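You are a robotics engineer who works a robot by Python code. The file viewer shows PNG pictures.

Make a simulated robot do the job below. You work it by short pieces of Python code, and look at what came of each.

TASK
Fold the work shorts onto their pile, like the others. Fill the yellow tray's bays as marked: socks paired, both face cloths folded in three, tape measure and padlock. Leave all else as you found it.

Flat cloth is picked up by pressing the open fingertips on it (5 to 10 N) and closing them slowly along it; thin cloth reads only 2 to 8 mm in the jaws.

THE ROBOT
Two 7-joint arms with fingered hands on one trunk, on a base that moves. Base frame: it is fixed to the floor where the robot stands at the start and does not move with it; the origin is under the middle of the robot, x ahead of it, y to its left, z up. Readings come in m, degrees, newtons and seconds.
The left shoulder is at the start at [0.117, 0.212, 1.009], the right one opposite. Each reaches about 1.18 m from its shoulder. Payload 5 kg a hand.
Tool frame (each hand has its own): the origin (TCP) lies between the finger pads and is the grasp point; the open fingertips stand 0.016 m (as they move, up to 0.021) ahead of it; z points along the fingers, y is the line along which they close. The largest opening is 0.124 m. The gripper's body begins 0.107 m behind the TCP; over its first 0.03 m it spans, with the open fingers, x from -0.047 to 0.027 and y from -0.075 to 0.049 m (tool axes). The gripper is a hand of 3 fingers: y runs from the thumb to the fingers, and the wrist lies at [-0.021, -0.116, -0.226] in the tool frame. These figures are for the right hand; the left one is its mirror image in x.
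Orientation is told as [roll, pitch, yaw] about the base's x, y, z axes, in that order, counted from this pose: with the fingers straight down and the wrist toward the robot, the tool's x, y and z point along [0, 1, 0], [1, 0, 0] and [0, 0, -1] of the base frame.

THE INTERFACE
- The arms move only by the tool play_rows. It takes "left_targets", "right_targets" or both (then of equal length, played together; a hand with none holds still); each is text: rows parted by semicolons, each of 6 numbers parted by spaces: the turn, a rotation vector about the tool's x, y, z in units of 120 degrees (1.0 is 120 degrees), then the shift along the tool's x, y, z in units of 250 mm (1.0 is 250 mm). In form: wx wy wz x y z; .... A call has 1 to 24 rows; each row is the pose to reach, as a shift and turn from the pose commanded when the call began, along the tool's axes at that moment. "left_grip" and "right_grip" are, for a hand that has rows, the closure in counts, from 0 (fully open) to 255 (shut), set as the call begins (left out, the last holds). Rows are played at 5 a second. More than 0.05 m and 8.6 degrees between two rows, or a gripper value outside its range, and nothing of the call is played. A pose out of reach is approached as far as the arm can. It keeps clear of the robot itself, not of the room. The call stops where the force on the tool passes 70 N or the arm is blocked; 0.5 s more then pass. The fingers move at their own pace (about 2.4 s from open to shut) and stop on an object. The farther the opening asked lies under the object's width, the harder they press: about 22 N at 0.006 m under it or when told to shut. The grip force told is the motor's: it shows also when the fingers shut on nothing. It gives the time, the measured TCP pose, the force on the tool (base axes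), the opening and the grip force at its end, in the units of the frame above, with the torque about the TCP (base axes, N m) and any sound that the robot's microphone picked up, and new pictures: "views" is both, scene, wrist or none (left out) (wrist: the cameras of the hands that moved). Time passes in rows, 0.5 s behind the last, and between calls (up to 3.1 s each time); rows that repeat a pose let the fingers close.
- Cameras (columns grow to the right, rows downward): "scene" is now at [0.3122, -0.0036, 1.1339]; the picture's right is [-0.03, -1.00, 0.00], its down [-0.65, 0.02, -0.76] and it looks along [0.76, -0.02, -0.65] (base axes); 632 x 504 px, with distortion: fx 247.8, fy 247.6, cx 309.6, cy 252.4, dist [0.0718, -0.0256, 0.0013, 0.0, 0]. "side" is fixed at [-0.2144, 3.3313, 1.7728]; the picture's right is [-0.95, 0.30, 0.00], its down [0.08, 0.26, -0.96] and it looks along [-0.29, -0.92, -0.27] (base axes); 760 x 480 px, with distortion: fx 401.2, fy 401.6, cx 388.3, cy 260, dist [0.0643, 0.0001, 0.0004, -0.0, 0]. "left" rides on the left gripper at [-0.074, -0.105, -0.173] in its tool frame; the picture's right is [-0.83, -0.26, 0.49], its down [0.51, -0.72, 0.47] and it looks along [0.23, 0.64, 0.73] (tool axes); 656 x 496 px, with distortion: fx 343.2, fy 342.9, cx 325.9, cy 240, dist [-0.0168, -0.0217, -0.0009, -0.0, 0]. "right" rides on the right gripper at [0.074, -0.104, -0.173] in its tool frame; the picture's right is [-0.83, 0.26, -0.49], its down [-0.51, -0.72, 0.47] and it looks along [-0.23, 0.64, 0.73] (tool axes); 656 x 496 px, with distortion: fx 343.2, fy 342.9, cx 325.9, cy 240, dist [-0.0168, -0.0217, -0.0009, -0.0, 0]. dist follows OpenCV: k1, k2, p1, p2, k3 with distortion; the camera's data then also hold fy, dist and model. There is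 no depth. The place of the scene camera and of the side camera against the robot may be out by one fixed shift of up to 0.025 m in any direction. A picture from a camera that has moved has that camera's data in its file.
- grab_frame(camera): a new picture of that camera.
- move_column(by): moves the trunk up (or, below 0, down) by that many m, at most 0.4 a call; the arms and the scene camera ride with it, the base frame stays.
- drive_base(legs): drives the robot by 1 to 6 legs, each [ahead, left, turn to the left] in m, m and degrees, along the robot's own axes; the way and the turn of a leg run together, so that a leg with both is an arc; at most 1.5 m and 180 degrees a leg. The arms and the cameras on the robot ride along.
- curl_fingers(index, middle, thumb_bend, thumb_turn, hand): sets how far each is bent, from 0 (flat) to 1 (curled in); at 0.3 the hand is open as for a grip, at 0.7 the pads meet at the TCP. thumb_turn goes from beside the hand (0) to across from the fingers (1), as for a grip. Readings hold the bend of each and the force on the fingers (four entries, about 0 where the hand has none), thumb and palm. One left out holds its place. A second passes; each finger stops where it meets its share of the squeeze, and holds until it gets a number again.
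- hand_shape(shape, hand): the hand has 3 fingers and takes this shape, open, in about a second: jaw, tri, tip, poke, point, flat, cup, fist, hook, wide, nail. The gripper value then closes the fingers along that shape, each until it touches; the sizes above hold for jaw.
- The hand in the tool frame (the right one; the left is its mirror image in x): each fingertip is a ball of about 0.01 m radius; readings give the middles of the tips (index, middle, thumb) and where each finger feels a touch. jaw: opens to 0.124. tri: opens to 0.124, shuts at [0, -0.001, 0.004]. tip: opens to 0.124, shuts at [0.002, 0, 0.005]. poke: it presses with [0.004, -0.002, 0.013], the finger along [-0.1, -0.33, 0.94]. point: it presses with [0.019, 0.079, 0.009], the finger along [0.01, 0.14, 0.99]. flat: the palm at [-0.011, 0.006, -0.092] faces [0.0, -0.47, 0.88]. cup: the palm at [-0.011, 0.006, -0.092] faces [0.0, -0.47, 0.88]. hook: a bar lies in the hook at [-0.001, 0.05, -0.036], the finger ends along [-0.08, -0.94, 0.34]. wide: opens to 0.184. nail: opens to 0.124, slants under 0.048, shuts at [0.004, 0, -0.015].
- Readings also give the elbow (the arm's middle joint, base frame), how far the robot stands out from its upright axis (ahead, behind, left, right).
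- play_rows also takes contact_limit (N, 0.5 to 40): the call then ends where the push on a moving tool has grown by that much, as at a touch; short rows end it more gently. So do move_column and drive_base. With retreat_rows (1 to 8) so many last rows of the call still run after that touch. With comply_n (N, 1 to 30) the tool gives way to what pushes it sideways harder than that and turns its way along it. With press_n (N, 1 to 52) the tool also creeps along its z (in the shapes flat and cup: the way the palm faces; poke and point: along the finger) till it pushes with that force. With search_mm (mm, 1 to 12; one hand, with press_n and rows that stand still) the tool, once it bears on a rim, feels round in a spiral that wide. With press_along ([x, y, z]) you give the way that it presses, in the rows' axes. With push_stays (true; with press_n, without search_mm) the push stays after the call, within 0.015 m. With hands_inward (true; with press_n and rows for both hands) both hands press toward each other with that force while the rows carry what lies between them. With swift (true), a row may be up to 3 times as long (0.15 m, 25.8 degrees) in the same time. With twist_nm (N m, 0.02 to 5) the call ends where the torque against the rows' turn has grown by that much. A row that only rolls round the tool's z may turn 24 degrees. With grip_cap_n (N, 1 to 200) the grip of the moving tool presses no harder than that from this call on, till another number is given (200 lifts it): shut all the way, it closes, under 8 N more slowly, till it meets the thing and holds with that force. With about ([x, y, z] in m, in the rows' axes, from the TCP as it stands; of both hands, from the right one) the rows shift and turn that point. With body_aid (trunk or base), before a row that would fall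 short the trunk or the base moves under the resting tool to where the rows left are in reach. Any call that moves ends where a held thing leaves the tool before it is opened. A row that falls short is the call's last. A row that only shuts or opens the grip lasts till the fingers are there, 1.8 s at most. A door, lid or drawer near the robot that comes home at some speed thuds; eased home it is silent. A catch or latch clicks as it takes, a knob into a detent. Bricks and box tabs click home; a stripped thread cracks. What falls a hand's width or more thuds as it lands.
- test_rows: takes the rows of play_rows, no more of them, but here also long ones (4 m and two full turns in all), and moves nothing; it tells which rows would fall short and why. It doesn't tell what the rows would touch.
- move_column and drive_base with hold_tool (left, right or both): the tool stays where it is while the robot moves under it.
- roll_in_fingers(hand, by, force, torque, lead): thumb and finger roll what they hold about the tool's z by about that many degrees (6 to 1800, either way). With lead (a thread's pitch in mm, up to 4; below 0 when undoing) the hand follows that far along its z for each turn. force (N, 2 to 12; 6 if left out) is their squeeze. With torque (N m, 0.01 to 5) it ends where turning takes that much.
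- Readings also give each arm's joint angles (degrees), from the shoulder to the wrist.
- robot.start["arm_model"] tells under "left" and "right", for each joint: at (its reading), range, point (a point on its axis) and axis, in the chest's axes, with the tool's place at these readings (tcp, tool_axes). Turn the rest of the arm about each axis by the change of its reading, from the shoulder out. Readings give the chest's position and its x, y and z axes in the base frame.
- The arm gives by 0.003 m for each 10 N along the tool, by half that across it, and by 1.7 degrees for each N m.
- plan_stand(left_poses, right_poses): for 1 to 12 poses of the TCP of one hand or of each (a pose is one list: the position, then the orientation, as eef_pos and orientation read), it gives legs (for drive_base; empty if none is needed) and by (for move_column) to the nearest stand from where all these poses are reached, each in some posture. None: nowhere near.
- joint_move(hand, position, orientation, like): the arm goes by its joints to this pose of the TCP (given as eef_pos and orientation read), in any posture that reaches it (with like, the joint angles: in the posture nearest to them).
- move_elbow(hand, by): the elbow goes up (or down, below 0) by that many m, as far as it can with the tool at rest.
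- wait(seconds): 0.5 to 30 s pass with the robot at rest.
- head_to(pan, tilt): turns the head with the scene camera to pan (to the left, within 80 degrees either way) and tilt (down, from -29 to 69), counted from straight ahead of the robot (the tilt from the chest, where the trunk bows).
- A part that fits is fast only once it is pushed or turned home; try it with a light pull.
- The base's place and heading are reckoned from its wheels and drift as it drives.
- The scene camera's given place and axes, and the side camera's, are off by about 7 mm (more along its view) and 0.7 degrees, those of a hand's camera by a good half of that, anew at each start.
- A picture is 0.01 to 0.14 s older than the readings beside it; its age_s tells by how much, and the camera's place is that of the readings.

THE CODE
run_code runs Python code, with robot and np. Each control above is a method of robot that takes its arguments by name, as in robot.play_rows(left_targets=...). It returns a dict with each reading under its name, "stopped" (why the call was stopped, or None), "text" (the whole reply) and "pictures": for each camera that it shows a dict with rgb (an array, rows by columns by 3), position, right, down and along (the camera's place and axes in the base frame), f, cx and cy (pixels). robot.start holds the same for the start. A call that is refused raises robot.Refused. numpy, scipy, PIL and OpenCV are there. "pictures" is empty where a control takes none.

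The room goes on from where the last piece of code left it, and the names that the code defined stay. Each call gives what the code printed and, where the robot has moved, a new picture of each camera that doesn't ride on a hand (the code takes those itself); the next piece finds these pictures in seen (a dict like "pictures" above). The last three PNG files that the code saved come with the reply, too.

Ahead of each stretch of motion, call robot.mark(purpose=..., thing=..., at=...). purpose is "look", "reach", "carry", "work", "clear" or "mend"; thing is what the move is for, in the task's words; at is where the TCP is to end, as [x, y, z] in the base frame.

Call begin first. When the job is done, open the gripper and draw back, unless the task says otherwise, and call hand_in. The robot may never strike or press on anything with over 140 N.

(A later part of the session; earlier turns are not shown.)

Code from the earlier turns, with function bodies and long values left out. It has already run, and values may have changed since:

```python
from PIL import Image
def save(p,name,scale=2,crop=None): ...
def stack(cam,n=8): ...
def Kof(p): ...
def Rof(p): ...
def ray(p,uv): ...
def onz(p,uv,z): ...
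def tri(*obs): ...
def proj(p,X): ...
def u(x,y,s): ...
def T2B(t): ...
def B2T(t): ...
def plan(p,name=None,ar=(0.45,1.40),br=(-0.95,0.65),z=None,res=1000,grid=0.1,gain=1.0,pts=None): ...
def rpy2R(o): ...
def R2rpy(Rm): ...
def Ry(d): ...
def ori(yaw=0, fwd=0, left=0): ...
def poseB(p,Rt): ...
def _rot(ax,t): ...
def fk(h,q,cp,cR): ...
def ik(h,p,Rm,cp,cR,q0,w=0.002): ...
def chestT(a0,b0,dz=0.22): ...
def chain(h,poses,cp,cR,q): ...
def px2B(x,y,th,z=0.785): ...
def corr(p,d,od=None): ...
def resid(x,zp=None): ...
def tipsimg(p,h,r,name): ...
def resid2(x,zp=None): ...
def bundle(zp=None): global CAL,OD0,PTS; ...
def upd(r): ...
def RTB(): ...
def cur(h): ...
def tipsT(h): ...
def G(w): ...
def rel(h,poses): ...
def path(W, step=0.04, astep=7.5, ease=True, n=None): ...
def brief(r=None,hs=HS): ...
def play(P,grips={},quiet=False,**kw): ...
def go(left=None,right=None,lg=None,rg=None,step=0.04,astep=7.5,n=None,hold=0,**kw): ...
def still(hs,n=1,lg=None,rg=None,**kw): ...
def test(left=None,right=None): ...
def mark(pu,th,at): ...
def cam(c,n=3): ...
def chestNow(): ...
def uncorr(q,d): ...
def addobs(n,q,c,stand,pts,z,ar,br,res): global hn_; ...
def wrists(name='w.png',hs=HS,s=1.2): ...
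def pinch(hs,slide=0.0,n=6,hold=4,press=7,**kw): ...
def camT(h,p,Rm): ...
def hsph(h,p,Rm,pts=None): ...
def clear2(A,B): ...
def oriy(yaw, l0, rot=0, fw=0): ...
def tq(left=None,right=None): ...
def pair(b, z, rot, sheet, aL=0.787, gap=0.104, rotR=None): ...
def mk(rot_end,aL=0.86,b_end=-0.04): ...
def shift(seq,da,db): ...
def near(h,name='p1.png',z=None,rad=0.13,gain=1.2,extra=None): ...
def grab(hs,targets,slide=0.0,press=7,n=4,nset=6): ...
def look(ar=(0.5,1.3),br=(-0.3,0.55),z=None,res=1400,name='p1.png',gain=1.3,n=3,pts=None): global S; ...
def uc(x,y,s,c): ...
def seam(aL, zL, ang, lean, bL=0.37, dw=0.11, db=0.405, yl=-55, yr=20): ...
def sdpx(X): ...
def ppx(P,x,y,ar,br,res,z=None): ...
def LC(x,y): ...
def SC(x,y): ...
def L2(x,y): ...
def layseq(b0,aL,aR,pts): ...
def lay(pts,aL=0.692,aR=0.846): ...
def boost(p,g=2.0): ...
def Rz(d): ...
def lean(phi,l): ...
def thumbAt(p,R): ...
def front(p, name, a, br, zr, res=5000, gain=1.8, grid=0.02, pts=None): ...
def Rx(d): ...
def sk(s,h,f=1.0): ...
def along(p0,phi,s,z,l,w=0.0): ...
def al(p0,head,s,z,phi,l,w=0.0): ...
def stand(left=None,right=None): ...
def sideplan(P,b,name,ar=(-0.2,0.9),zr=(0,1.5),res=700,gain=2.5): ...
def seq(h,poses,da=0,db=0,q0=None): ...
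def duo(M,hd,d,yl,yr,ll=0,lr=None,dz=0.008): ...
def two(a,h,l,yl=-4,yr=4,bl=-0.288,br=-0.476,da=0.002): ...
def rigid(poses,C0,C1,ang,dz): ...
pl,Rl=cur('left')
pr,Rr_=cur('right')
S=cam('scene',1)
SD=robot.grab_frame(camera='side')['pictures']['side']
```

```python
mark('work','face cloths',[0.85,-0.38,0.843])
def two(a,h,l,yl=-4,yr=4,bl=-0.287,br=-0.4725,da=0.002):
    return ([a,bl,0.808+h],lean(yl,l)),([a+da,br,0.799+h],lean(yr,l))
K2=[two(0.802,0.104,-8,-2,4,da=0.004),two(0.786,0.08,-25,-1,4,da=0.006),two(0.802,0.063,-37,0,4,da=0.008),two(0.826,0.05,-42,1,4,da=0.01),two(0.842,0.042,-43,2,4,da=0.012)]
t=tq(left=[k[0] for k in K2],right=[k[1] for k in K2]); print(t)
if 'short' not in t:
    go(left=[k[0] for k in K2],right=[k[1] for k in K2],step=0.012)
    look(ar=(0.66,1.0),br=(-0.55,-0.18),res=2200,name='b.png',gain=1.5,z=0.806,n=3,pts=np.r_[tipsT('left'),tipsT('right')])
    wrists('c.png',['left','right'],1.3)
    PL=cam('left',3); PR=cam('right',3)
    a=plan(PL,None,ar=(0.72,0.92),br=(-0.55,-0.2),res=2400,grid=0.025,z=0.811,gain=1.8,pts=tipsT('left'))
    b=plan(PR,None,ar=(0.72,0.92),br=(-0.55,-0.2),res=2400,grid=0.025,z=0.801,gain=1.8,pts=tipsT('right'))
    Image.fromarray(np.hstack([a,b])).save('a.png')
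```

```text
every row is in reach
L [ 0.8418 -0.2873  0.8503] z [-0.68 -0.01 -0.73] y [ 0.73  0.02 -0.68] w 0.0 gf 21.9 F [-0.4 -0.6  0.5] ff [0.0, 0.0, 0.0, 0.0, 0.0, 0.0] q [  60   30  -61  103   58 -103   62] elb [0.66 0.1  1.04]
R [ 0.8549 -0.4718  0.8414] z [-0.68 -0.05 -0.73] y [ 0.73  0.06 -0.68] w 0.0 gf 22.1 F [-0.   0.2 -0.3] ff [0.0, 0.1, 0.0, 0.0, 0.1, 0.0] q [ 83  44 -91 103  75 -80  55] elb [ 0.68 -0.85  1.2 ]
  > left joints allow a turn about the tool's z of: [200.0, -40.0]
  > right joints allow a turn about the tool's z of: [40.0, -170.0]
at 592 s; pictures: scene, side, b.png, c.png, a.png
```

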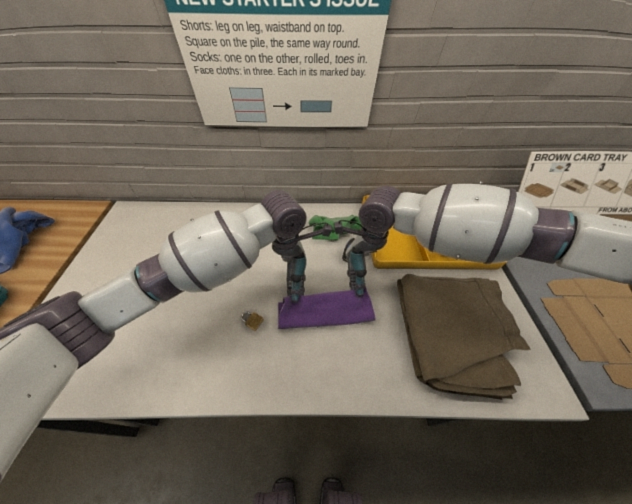

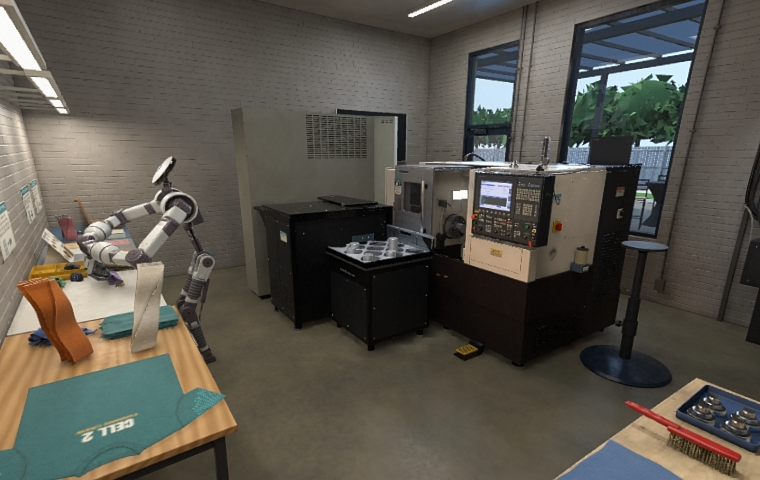

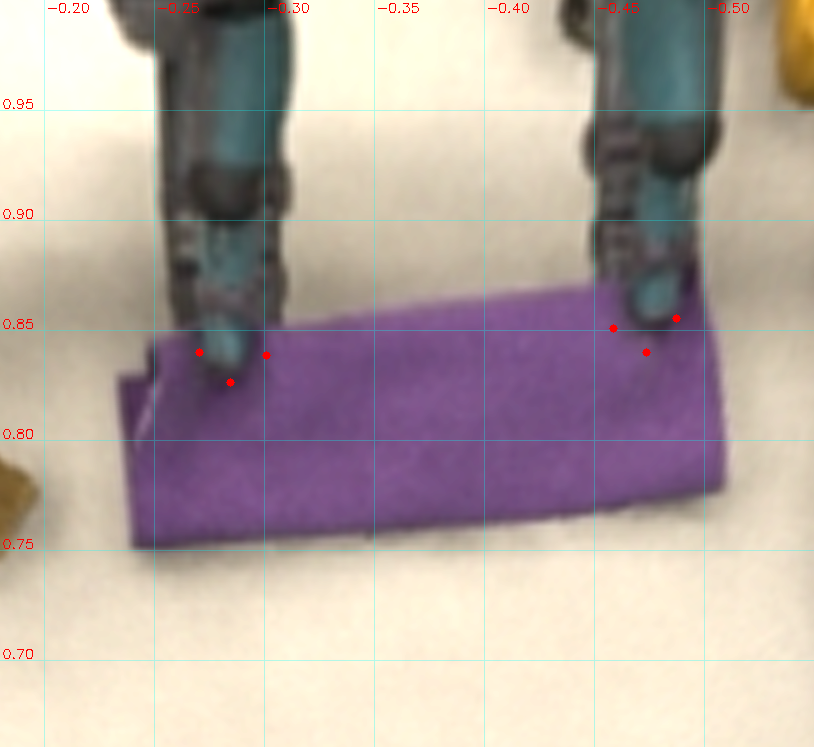

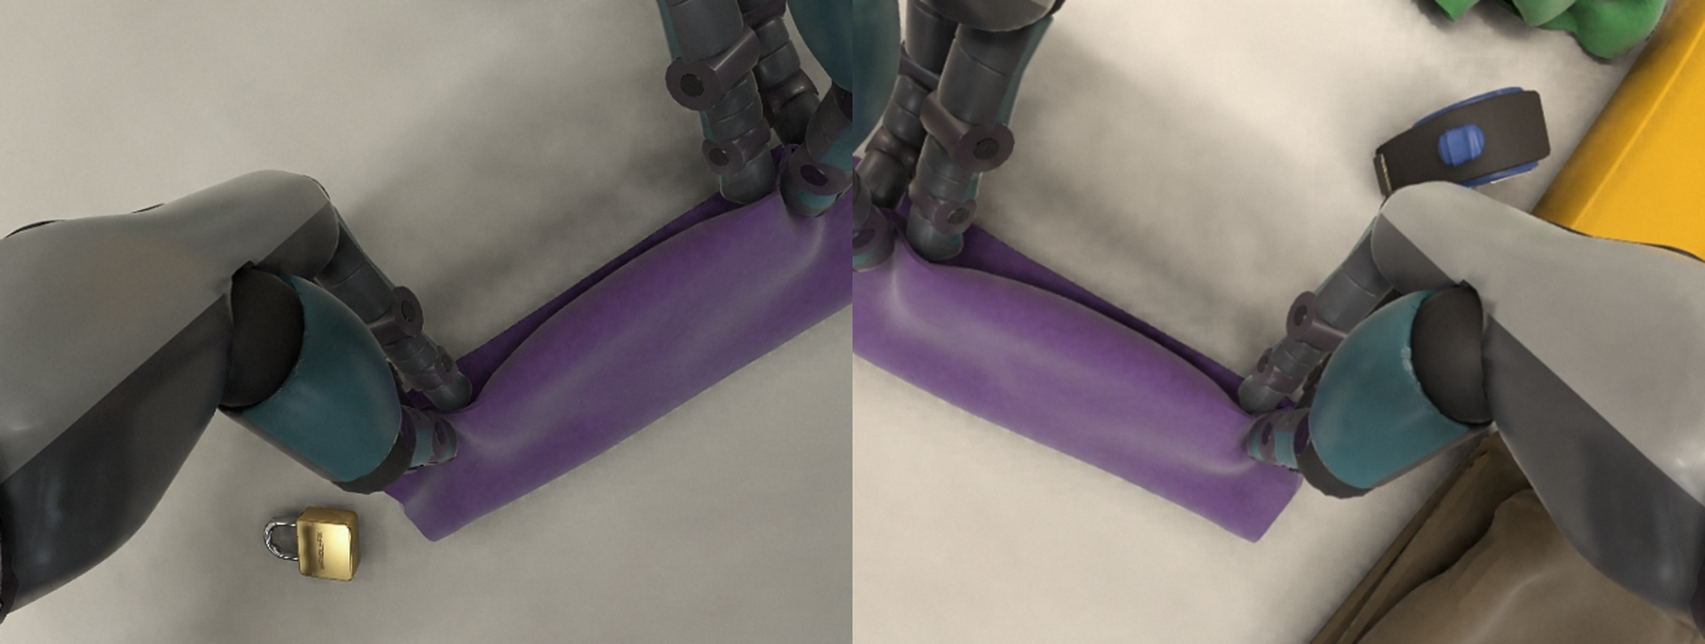

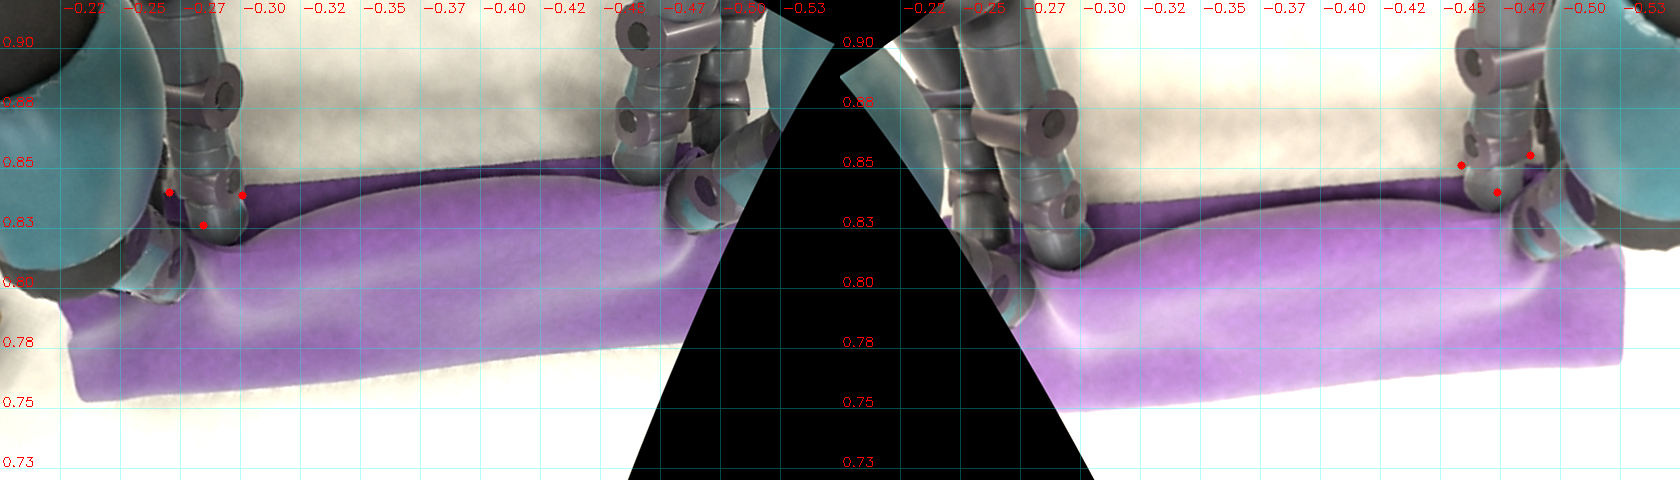

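```python
k=two(0.833,0.039,-43,2,4,da=0.012)
go(left=[k[0]],right=[k[1]],step=0.008,quiet=True)
mark('clear','face cloths',[0.87,-0.38,0.875])
still(['left','right'],n=2,lg=G(0.026),rg=G(0.026),quiet=True)
K3=[two(0.862,0.044,-43,2,4,da=0.012),two(0.874,0.075,-34,-4,4,da=0.012)]
go(left=[k[0] for k in K3],right=[k[1] for k in K3],step=0.014,quiet=True)
mark('reach','face cloths',[0.80,-0.38,0.825])
go(left=[([0.85,-0.272,0.887],lean(-40,-14)),([0.80,-0.280,0.872],lean(-86,0))],right=[([0.855,-0.474,0.878],lean(1,-16)),([0.815,-0.474,0.865],lean(0,0))],lg=G(0.04),rg=G(0.045))
near('left','a.png',z=0.82,rad=0.08,gain=1.6)
look(ar=(0.66,1.0),br=(-0.55,-0.18),res=2200,name='b.png',gain=1.5,z=0.808,n=4,pts=np.r_[tipsT('left'),tipsT('right')])
near('right','c.png',z=0.812,rad=0.08,gain=1.6)
```

```text
L [ 0.7996 -0.2799  0.8719] z [-0. -0. -1.] y [ 0.06 -1.    0.  ] w 0.0405 gf 0.0 F [ 0.2 -0.1  0.7] ff [0.0, 0.1, 0.0, 0.1, 0.0, 0.0] q [ 60  48 -67 119  73 -58 -26] elb [0.59 0.22 1.1 ]
R [ 0.8151 -0.4742  0.8649] z [-0. -0. -1.] y [ 1.  0. -0.] w 0.0456 gf 0.1 F [ 0.3  0.1 -0.4] ff [0.1, 0.1, 0.0, 0.1, 0.0, 0.0] q [ 75  57 -95 133  19 -76  88] elb [ 0.6  -0.92  1.19]
  > left joints allow a turn about the tool's z of: [180.0, -110.0]
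  > right joints allow a turn about the tool's z of: [80.0, -70.0]
at 599 s; pictures: scene, side, a.png, b.png, c.png
```

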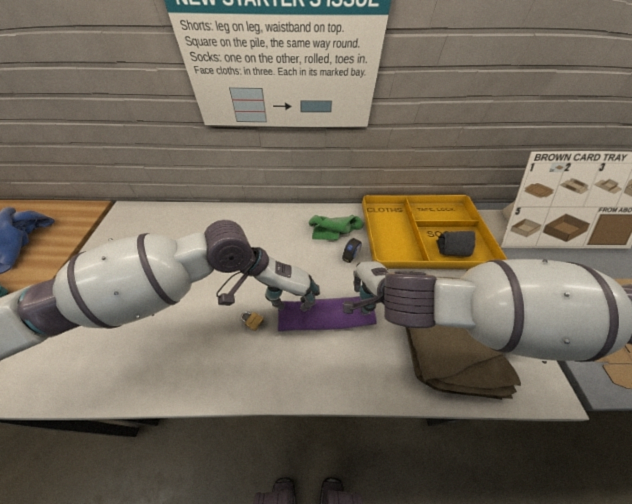

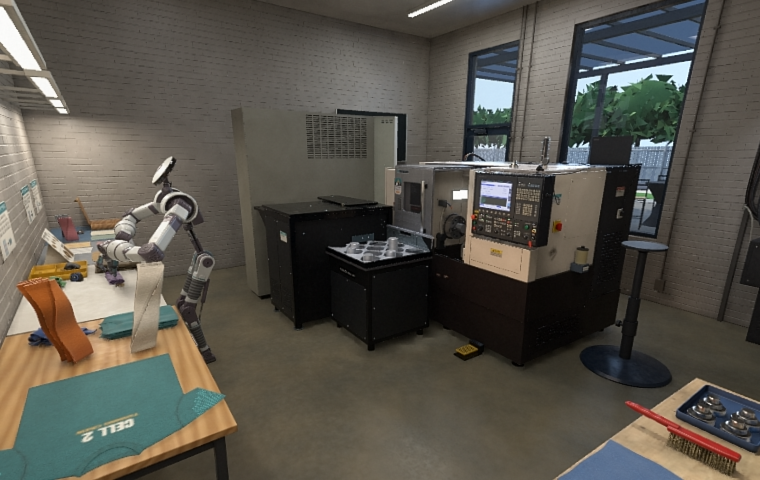

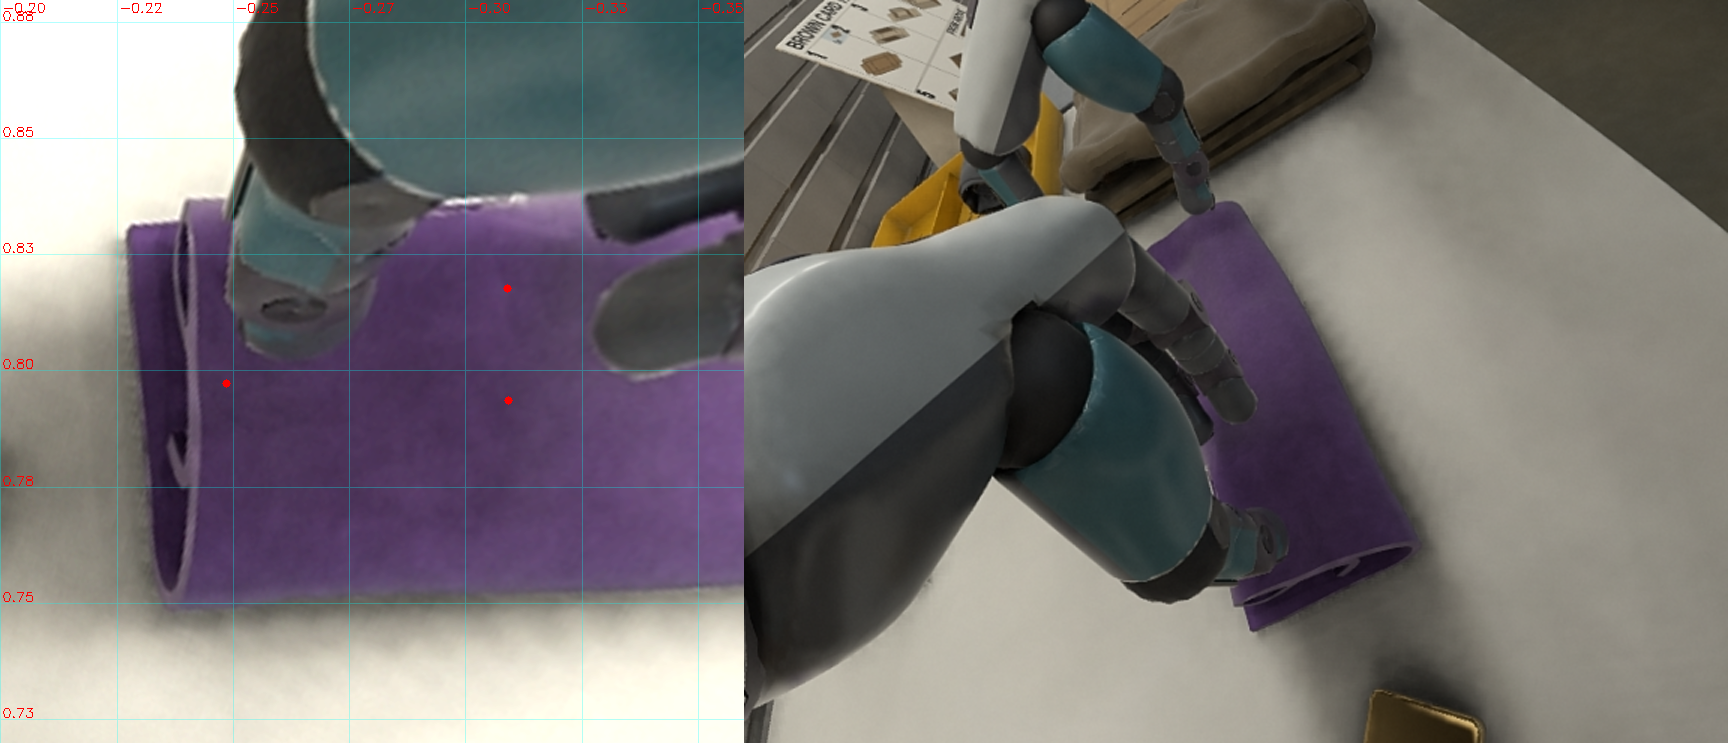

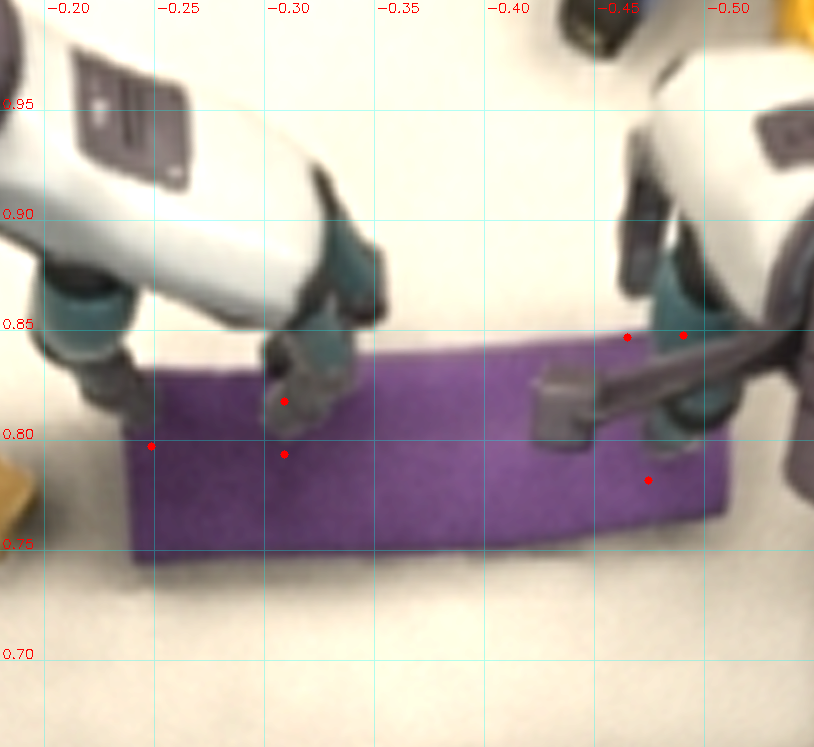

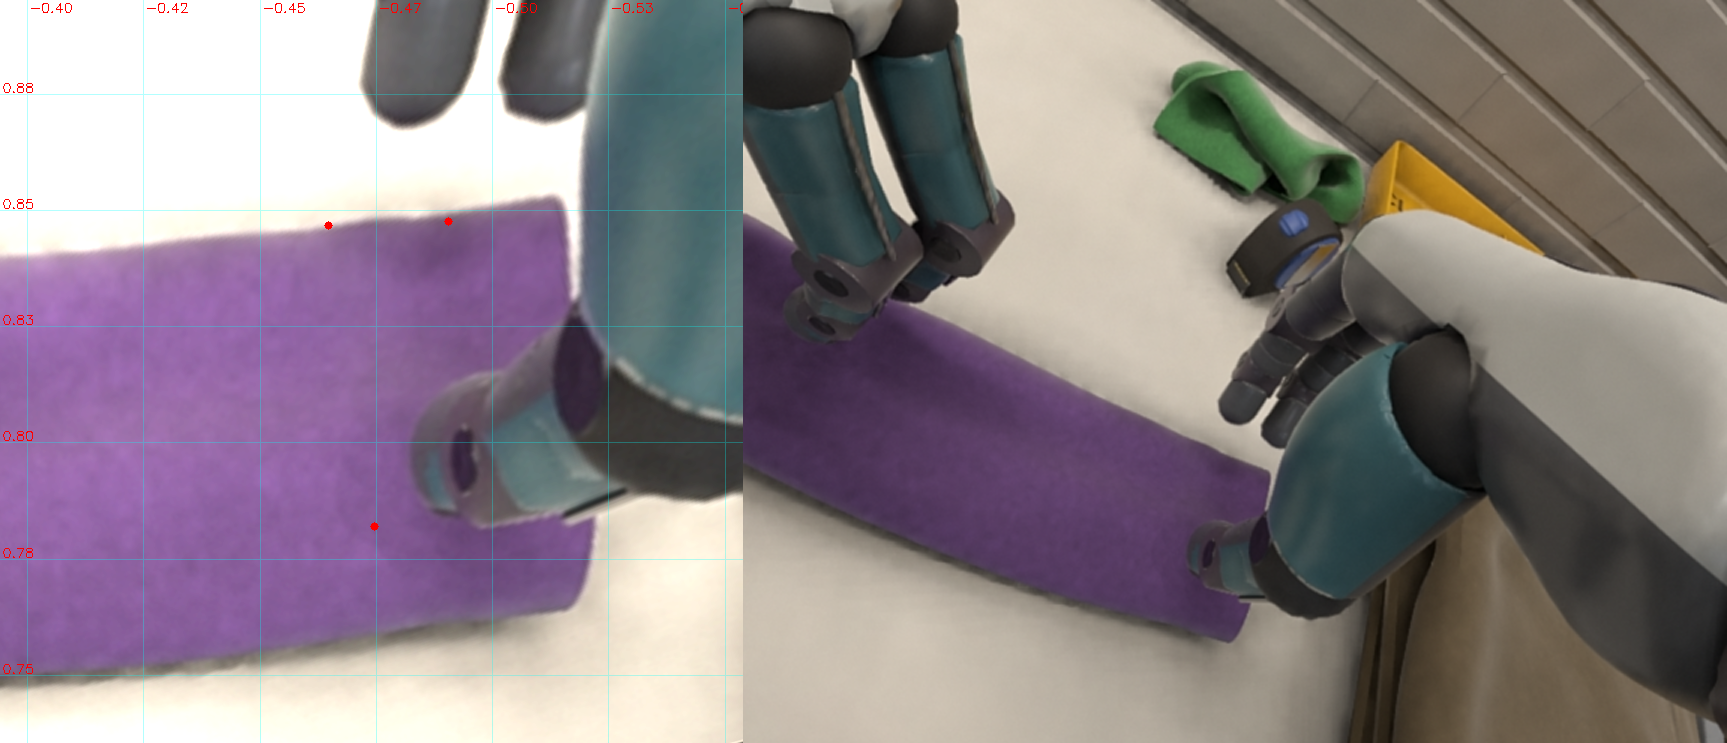

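```python
P=cam('left',10); save(boost(P,2.2),'a.png',8,crop=(310,330,470,440))
P2=cam('right',10); save(boost(P2,2.0),'b.png',3,crop=(0,200,400,450))
SD=robot.grab_frame(camera='side')['pictures']['side']
sideplan(SD,-0.24,'c.png',ar=(0.68,0.9),zr=(0.76,0.88),res=4000,gain=1.6)
```

```text
at 599 s; pictures: a.png, b.png, c.png
```

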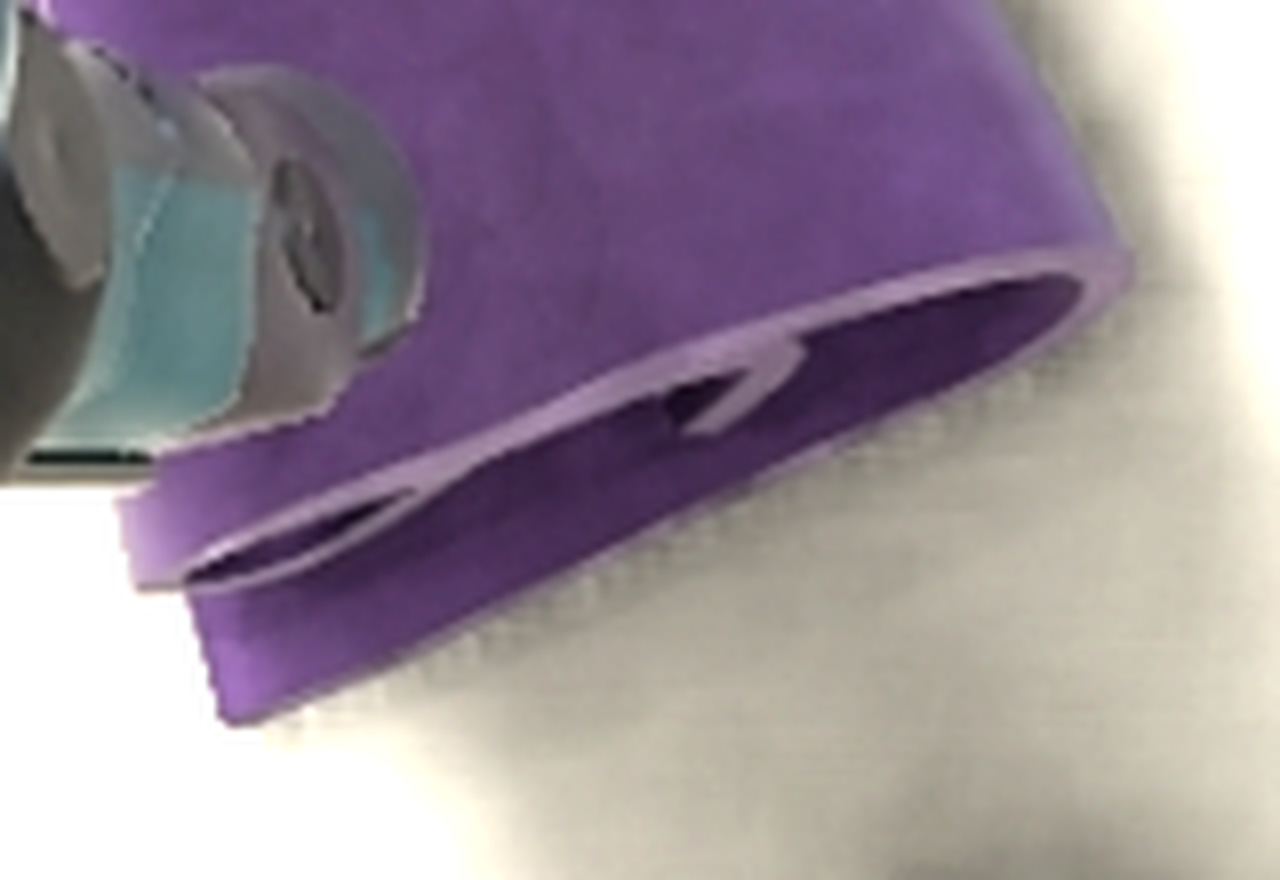

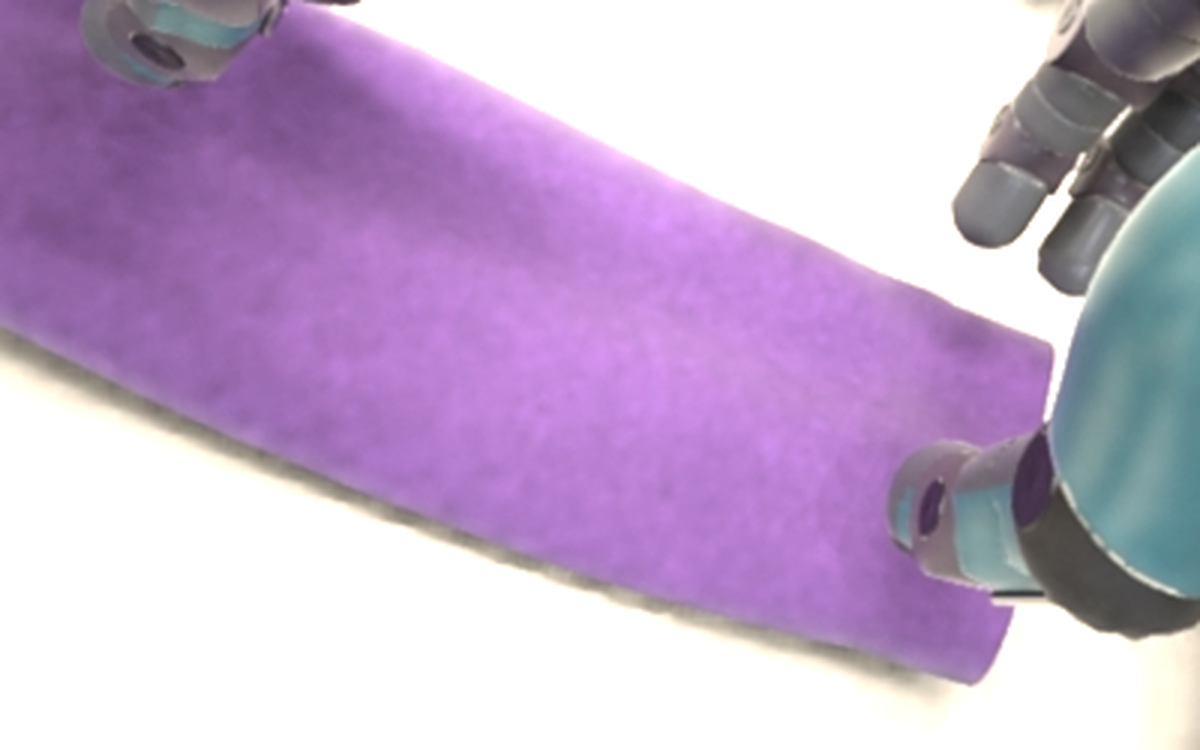

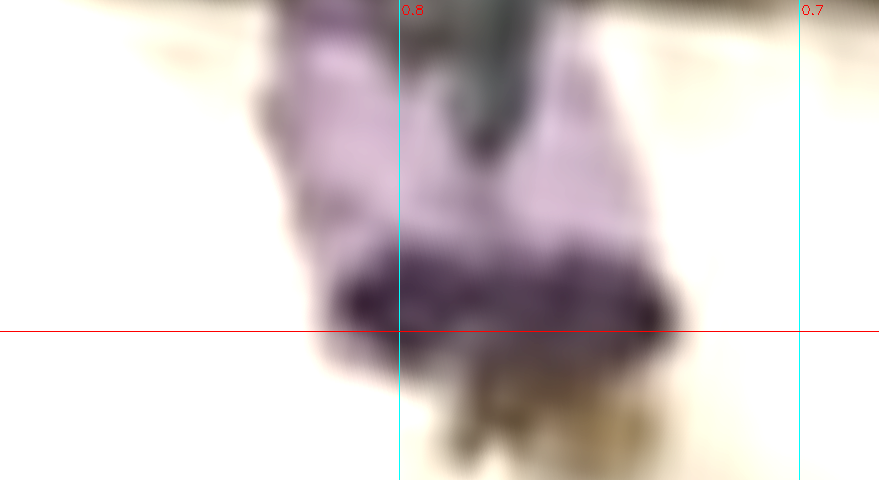

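```python
go(left=[([0.794,-0.284,0.838],lean(-86,0))],right=[([0.806,-0.458,0.85],lean(3,0))],step=0.018,quiet=True)
still(['left'],n=7,press_n=8)
pinch(['left'],0.0,n=4,hold=5,press=8)
near('left','a.png',z=0.82,rad=0.08,gain=1.6)
near('right','c.png',z=0.812,rad=0.08,gain=1.6)
```

```text
L [ 0.7943 -0.284   0.8303] z [-0.  0. -1.] y [ 0.07 -1.   -0.  ] w 0.0394 gf 0.0 F [0.8 0.5 5.4] ff [0.0, 0.0, 0.0, 0.0, 0.0, 0.0] q [ 57  47 -68 117  70 -56 -27] elb [0.59 0.22 1.08]
  > left_mean force: [0.37, 0.34, 2.88]
  > right_mean force: [0.13, 0.16, -0.13]
  > left joints allow a turn about the tool's z of: [180.0, -110.0]
L [ 0.793  -0.2845  0.8295] z [-0.  0. -1.] y [ 0.07 -1.   -0.01] w 0.0003 gf 21.9 F [-1.6 -0.7  7.4] ff [0.1, 0.1, 0.0, 0.1, 0.1, 0.1] q [ 57  47 -69 117  70 -56 -27] elb [0.59 0.21 1.08]
  > left_mean force: [0.28, -0.7, 7.69]
  > right_mean force: [0.13, 0.22, -0.22]
  > left joints allow a turn about the tool's z of: [190.0, -110.0]
at 606 s; pictures: scene, side, a.png, c.png
```

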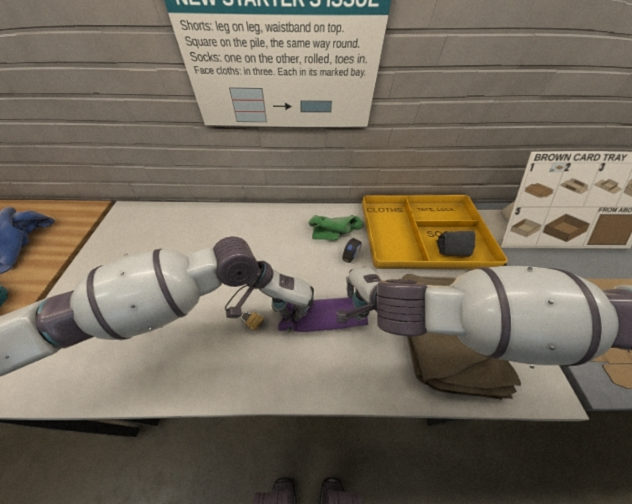

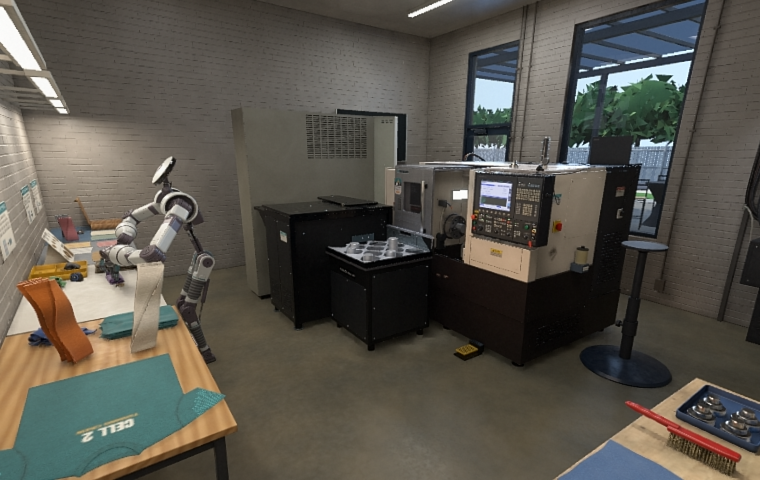

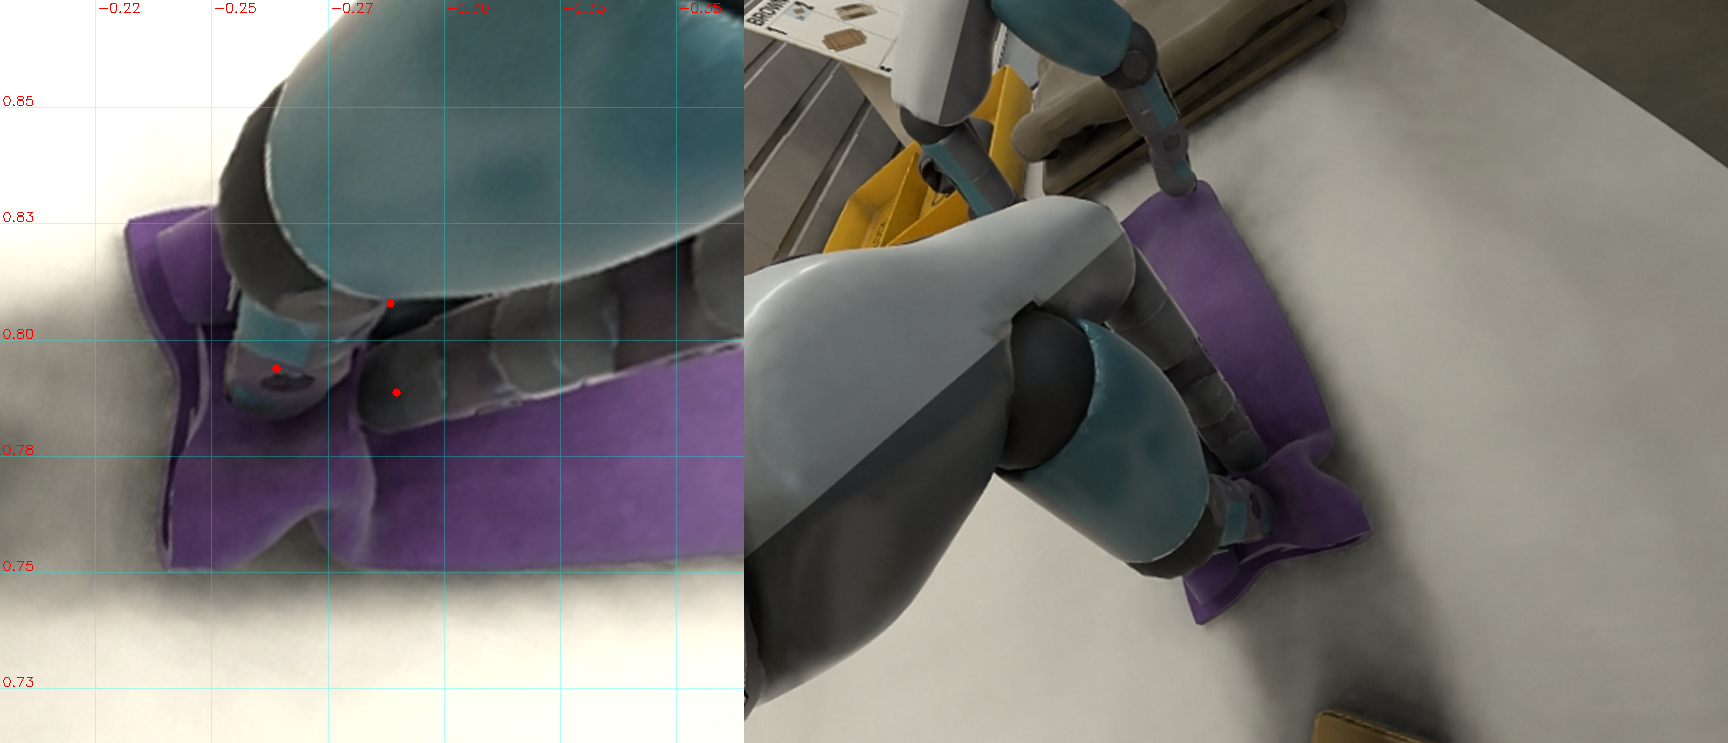

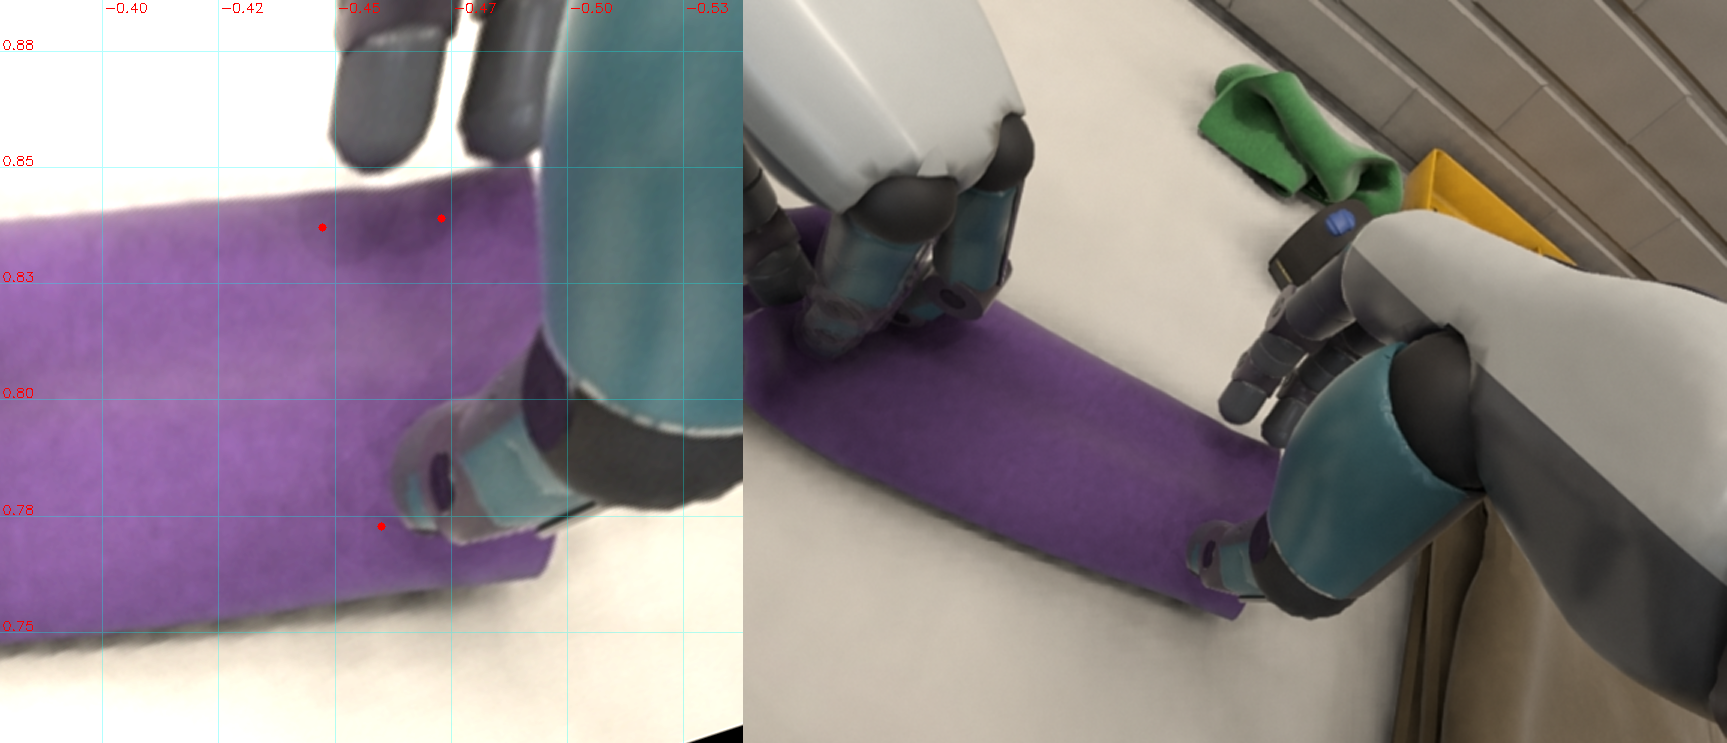

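```python
go(right=[([0.802,-0.456,0.828],lean(4,0))],rg=G(0.041),step=0.012,quiet=True)
still(['right'],n=7,press_n=8)
pinch(['right'],0.0,n=4,hold=5,press=8)
pl,Rl=cur('left'); pr,Rr_=cur('right')
mark('carry','face cloths',[1.10,-0.632,0.825])
go(left=[(pl+[0,-0.002,0.045],Rl)],right=[(pr+[0,0.002,0.045],Rr_)],step=0.012)
wrists('c.png',['left','right'],1.3)
SD=robot.grab_frame(camera='side')['pictures']['side']
sideplan(SD,-0.24,'a.png',ar=(0.68,0.9),zr=(0.76,0.92),res=4000,gain=1.6)
save(boost(cam('left',4),2.2),'b.png',5,crop=(280,280,480,460))
```

```text
R [ 0.8028 -0.4553  0.8198] z [ 0.01  0.   -1.  ] y [1.   0.07 0.01] w 0.0394 gf 0.0 F [-0.6 -0.8  8.2] ff [0.1, 0.0, 0.0, 0.0, 0.0, 0.0] q [ 72  54 -98 130  13 -72  88] elb [ 0.6  -0.9   1.16]
  > left_mean force: [1.93, -0.01, 8.24]
  > right_mean force: [0.18, -0.21, 4.17]
  > right joints allow a turn about the tool's z of: [90.0, -70.0]
R [ 0.8036 -0.455   0.821 ] z [ 0.01  0.01 -1.  ] y [1.   0.07 0.01] w 0.0068 gf 22.1 F [2.1 1.  8.5] ff [0.0, 0.0, 0.0, 0.1, 0.1, 0.1] q [ 72  54 -98 130  13 -72  88] elb [ 0.6  -0.9   1.16]
  > left_mean force: [1.87, -0.2, 8.25]
  > right_mean force: [1.91, 1.18, 8.43]
  > right joints allow a turn about the tool's z of: [90.0, -70.0]
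L [ 0.7937 -0.2863  0.872 ] z [-0.  0. -1.] y [ 0.07 -1.   -0.01] w 0.0 gf 21.8 F [-0.1 -0.4  0.2] ff [0.0, 0.0, 0.0, 0.1, 0.0, 0.0] q [ 59  48 -67 120  72 -59 -24] elb [0.6  0.22 1.09]
R [ 0.8027 -0.4536  0.8627] z [ 0.  0. -1.] y [1.   0.07 0.  ] w 0.0058 gf 21.7 F [ 0.4 -0.2 -0.8] ff [0.0, 0.0, 0.0, 0.0, 0.0, 0.0] q [ 75  55 -96 134  18 -76  87] elb [ 0.6  -0.91  1.18]
  > left joints allow a turn about the tool's z of: [190.0, -110.0]
  > right joints allow a turn about the tool's z of: [80.0, -70.0]
at 613 s; pictures: scene, side, c.png, a.png, b.png
```

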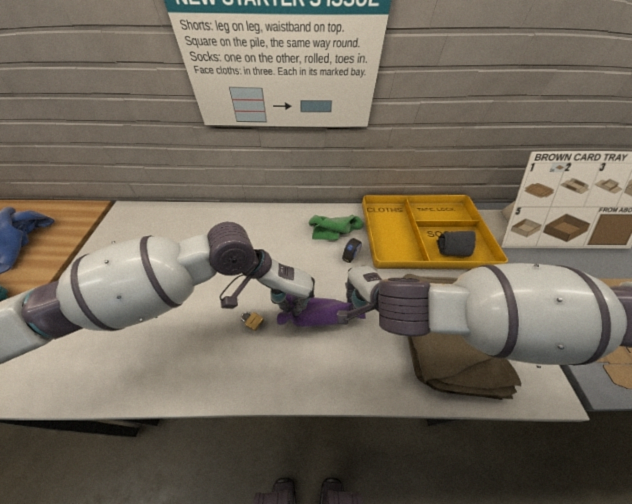

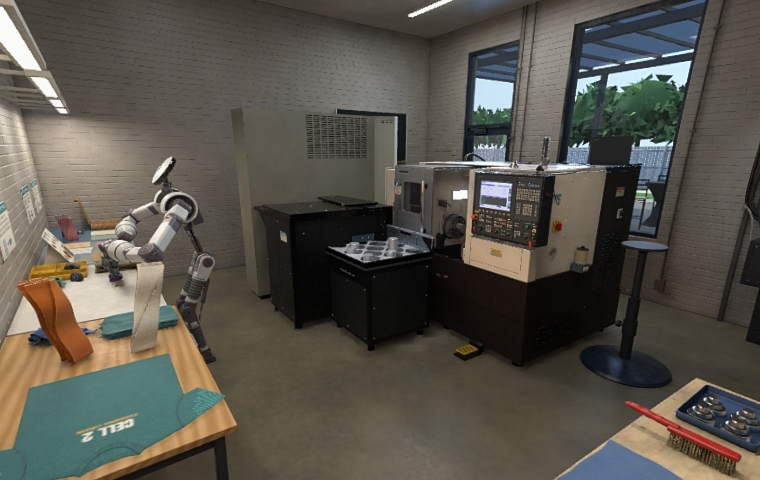

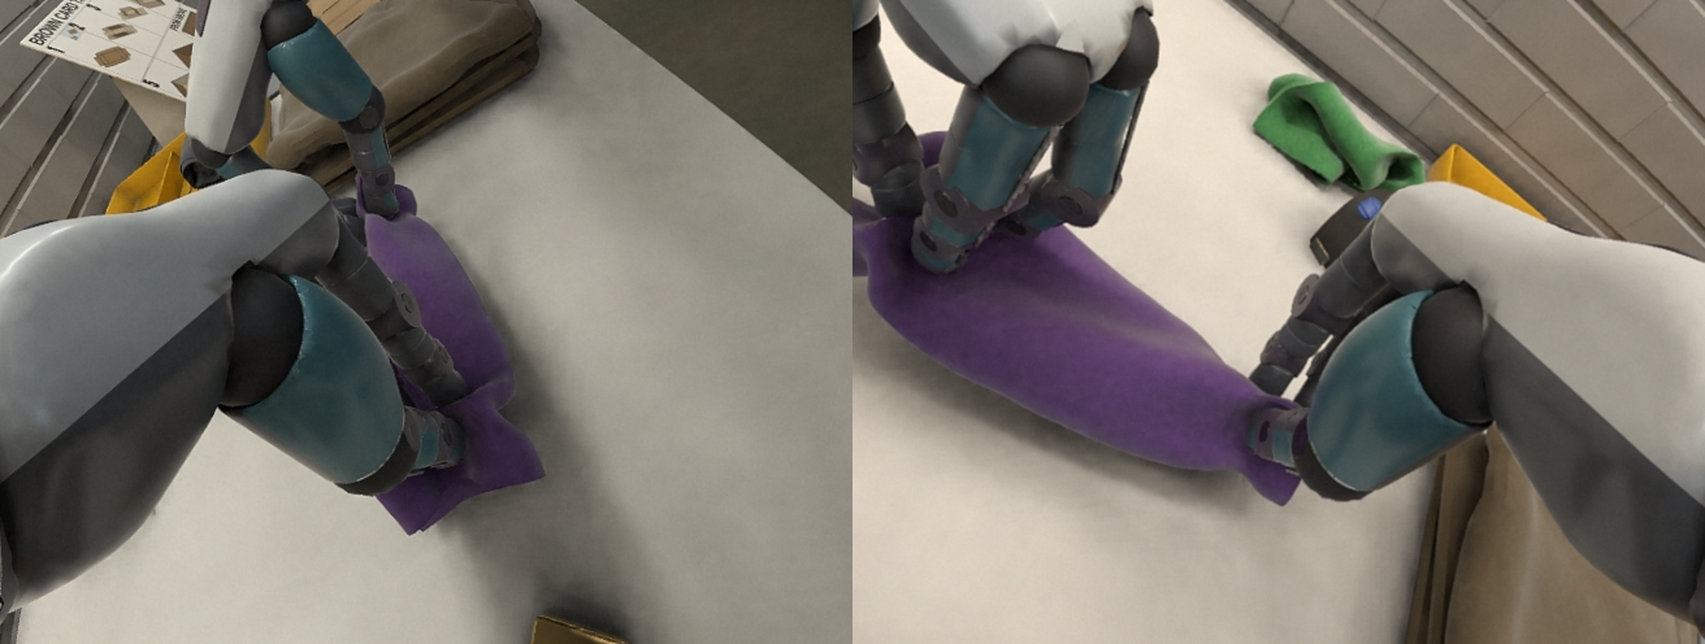

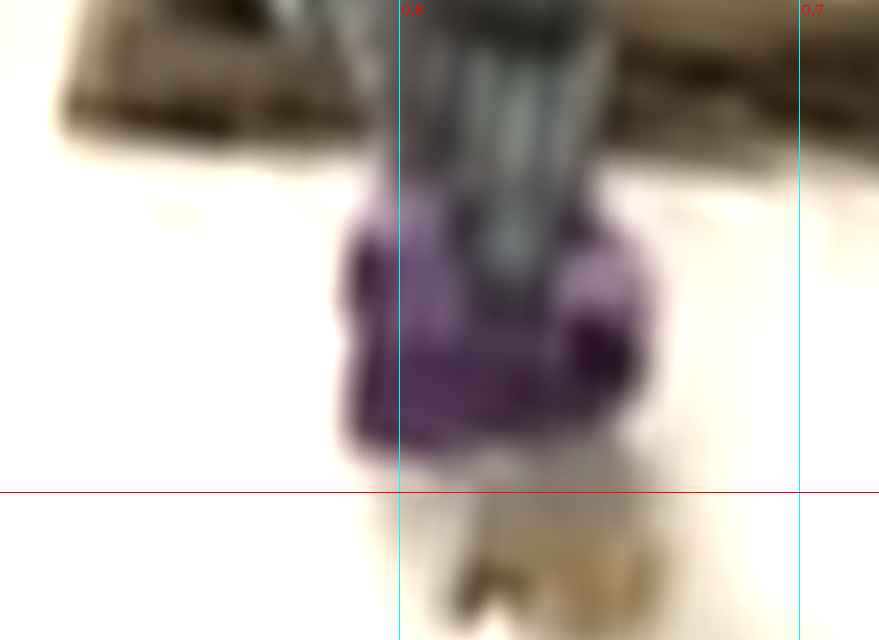

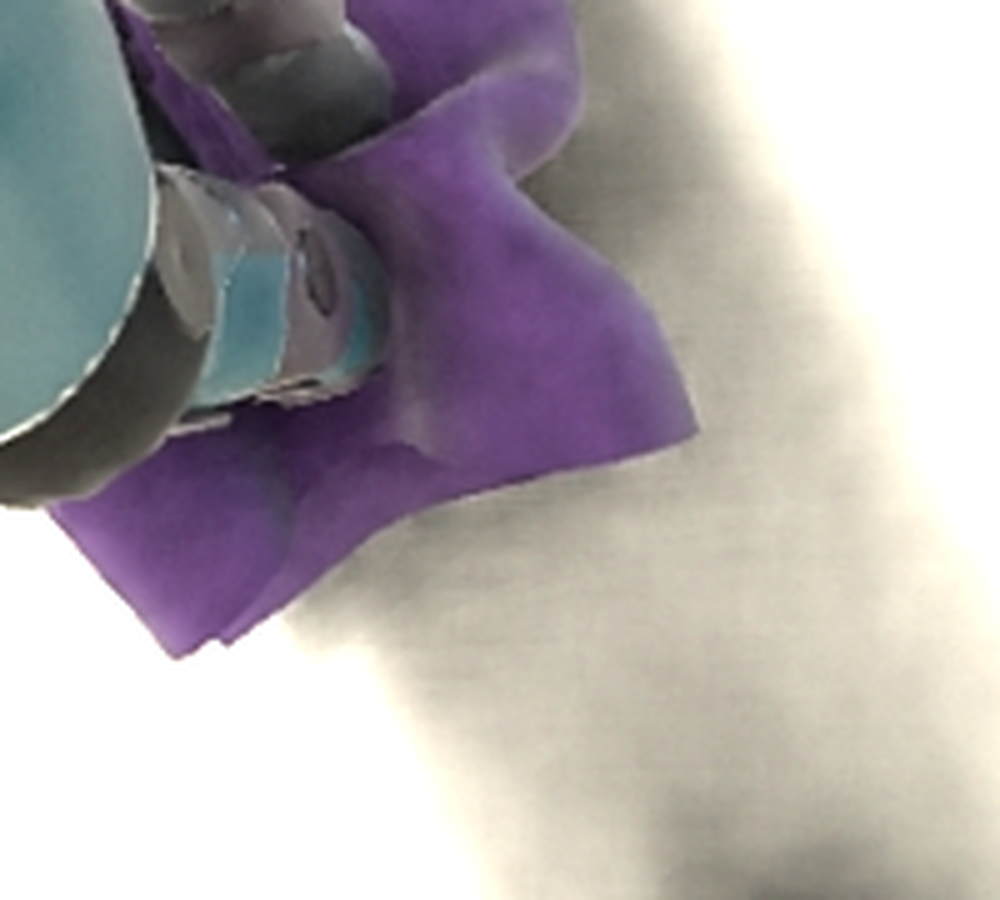

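```python
import inspect
print(cur('left'), cur('right'))
P=cam('scene',3); save(P,'s.png',1.6)
```

```text
(array([ 0.7937, -0.2863,  0.872 ]), array([[ 0.9977,  0.068 , -0.0038],
       [ 0.068 , -0.9977,  0.005 ],
       [-0.0035, -0.0052, -1.    ]])) (array([ 0.8027, -0.4536,  0.8627]), array([[-0.0715,  0.9974,  0.0015],
       [ 0.9974,  0.0715,  0.0036],
       [ 0.0035,  0.0017, -1.    ]]))
at 613 s; pictures: s.png
```

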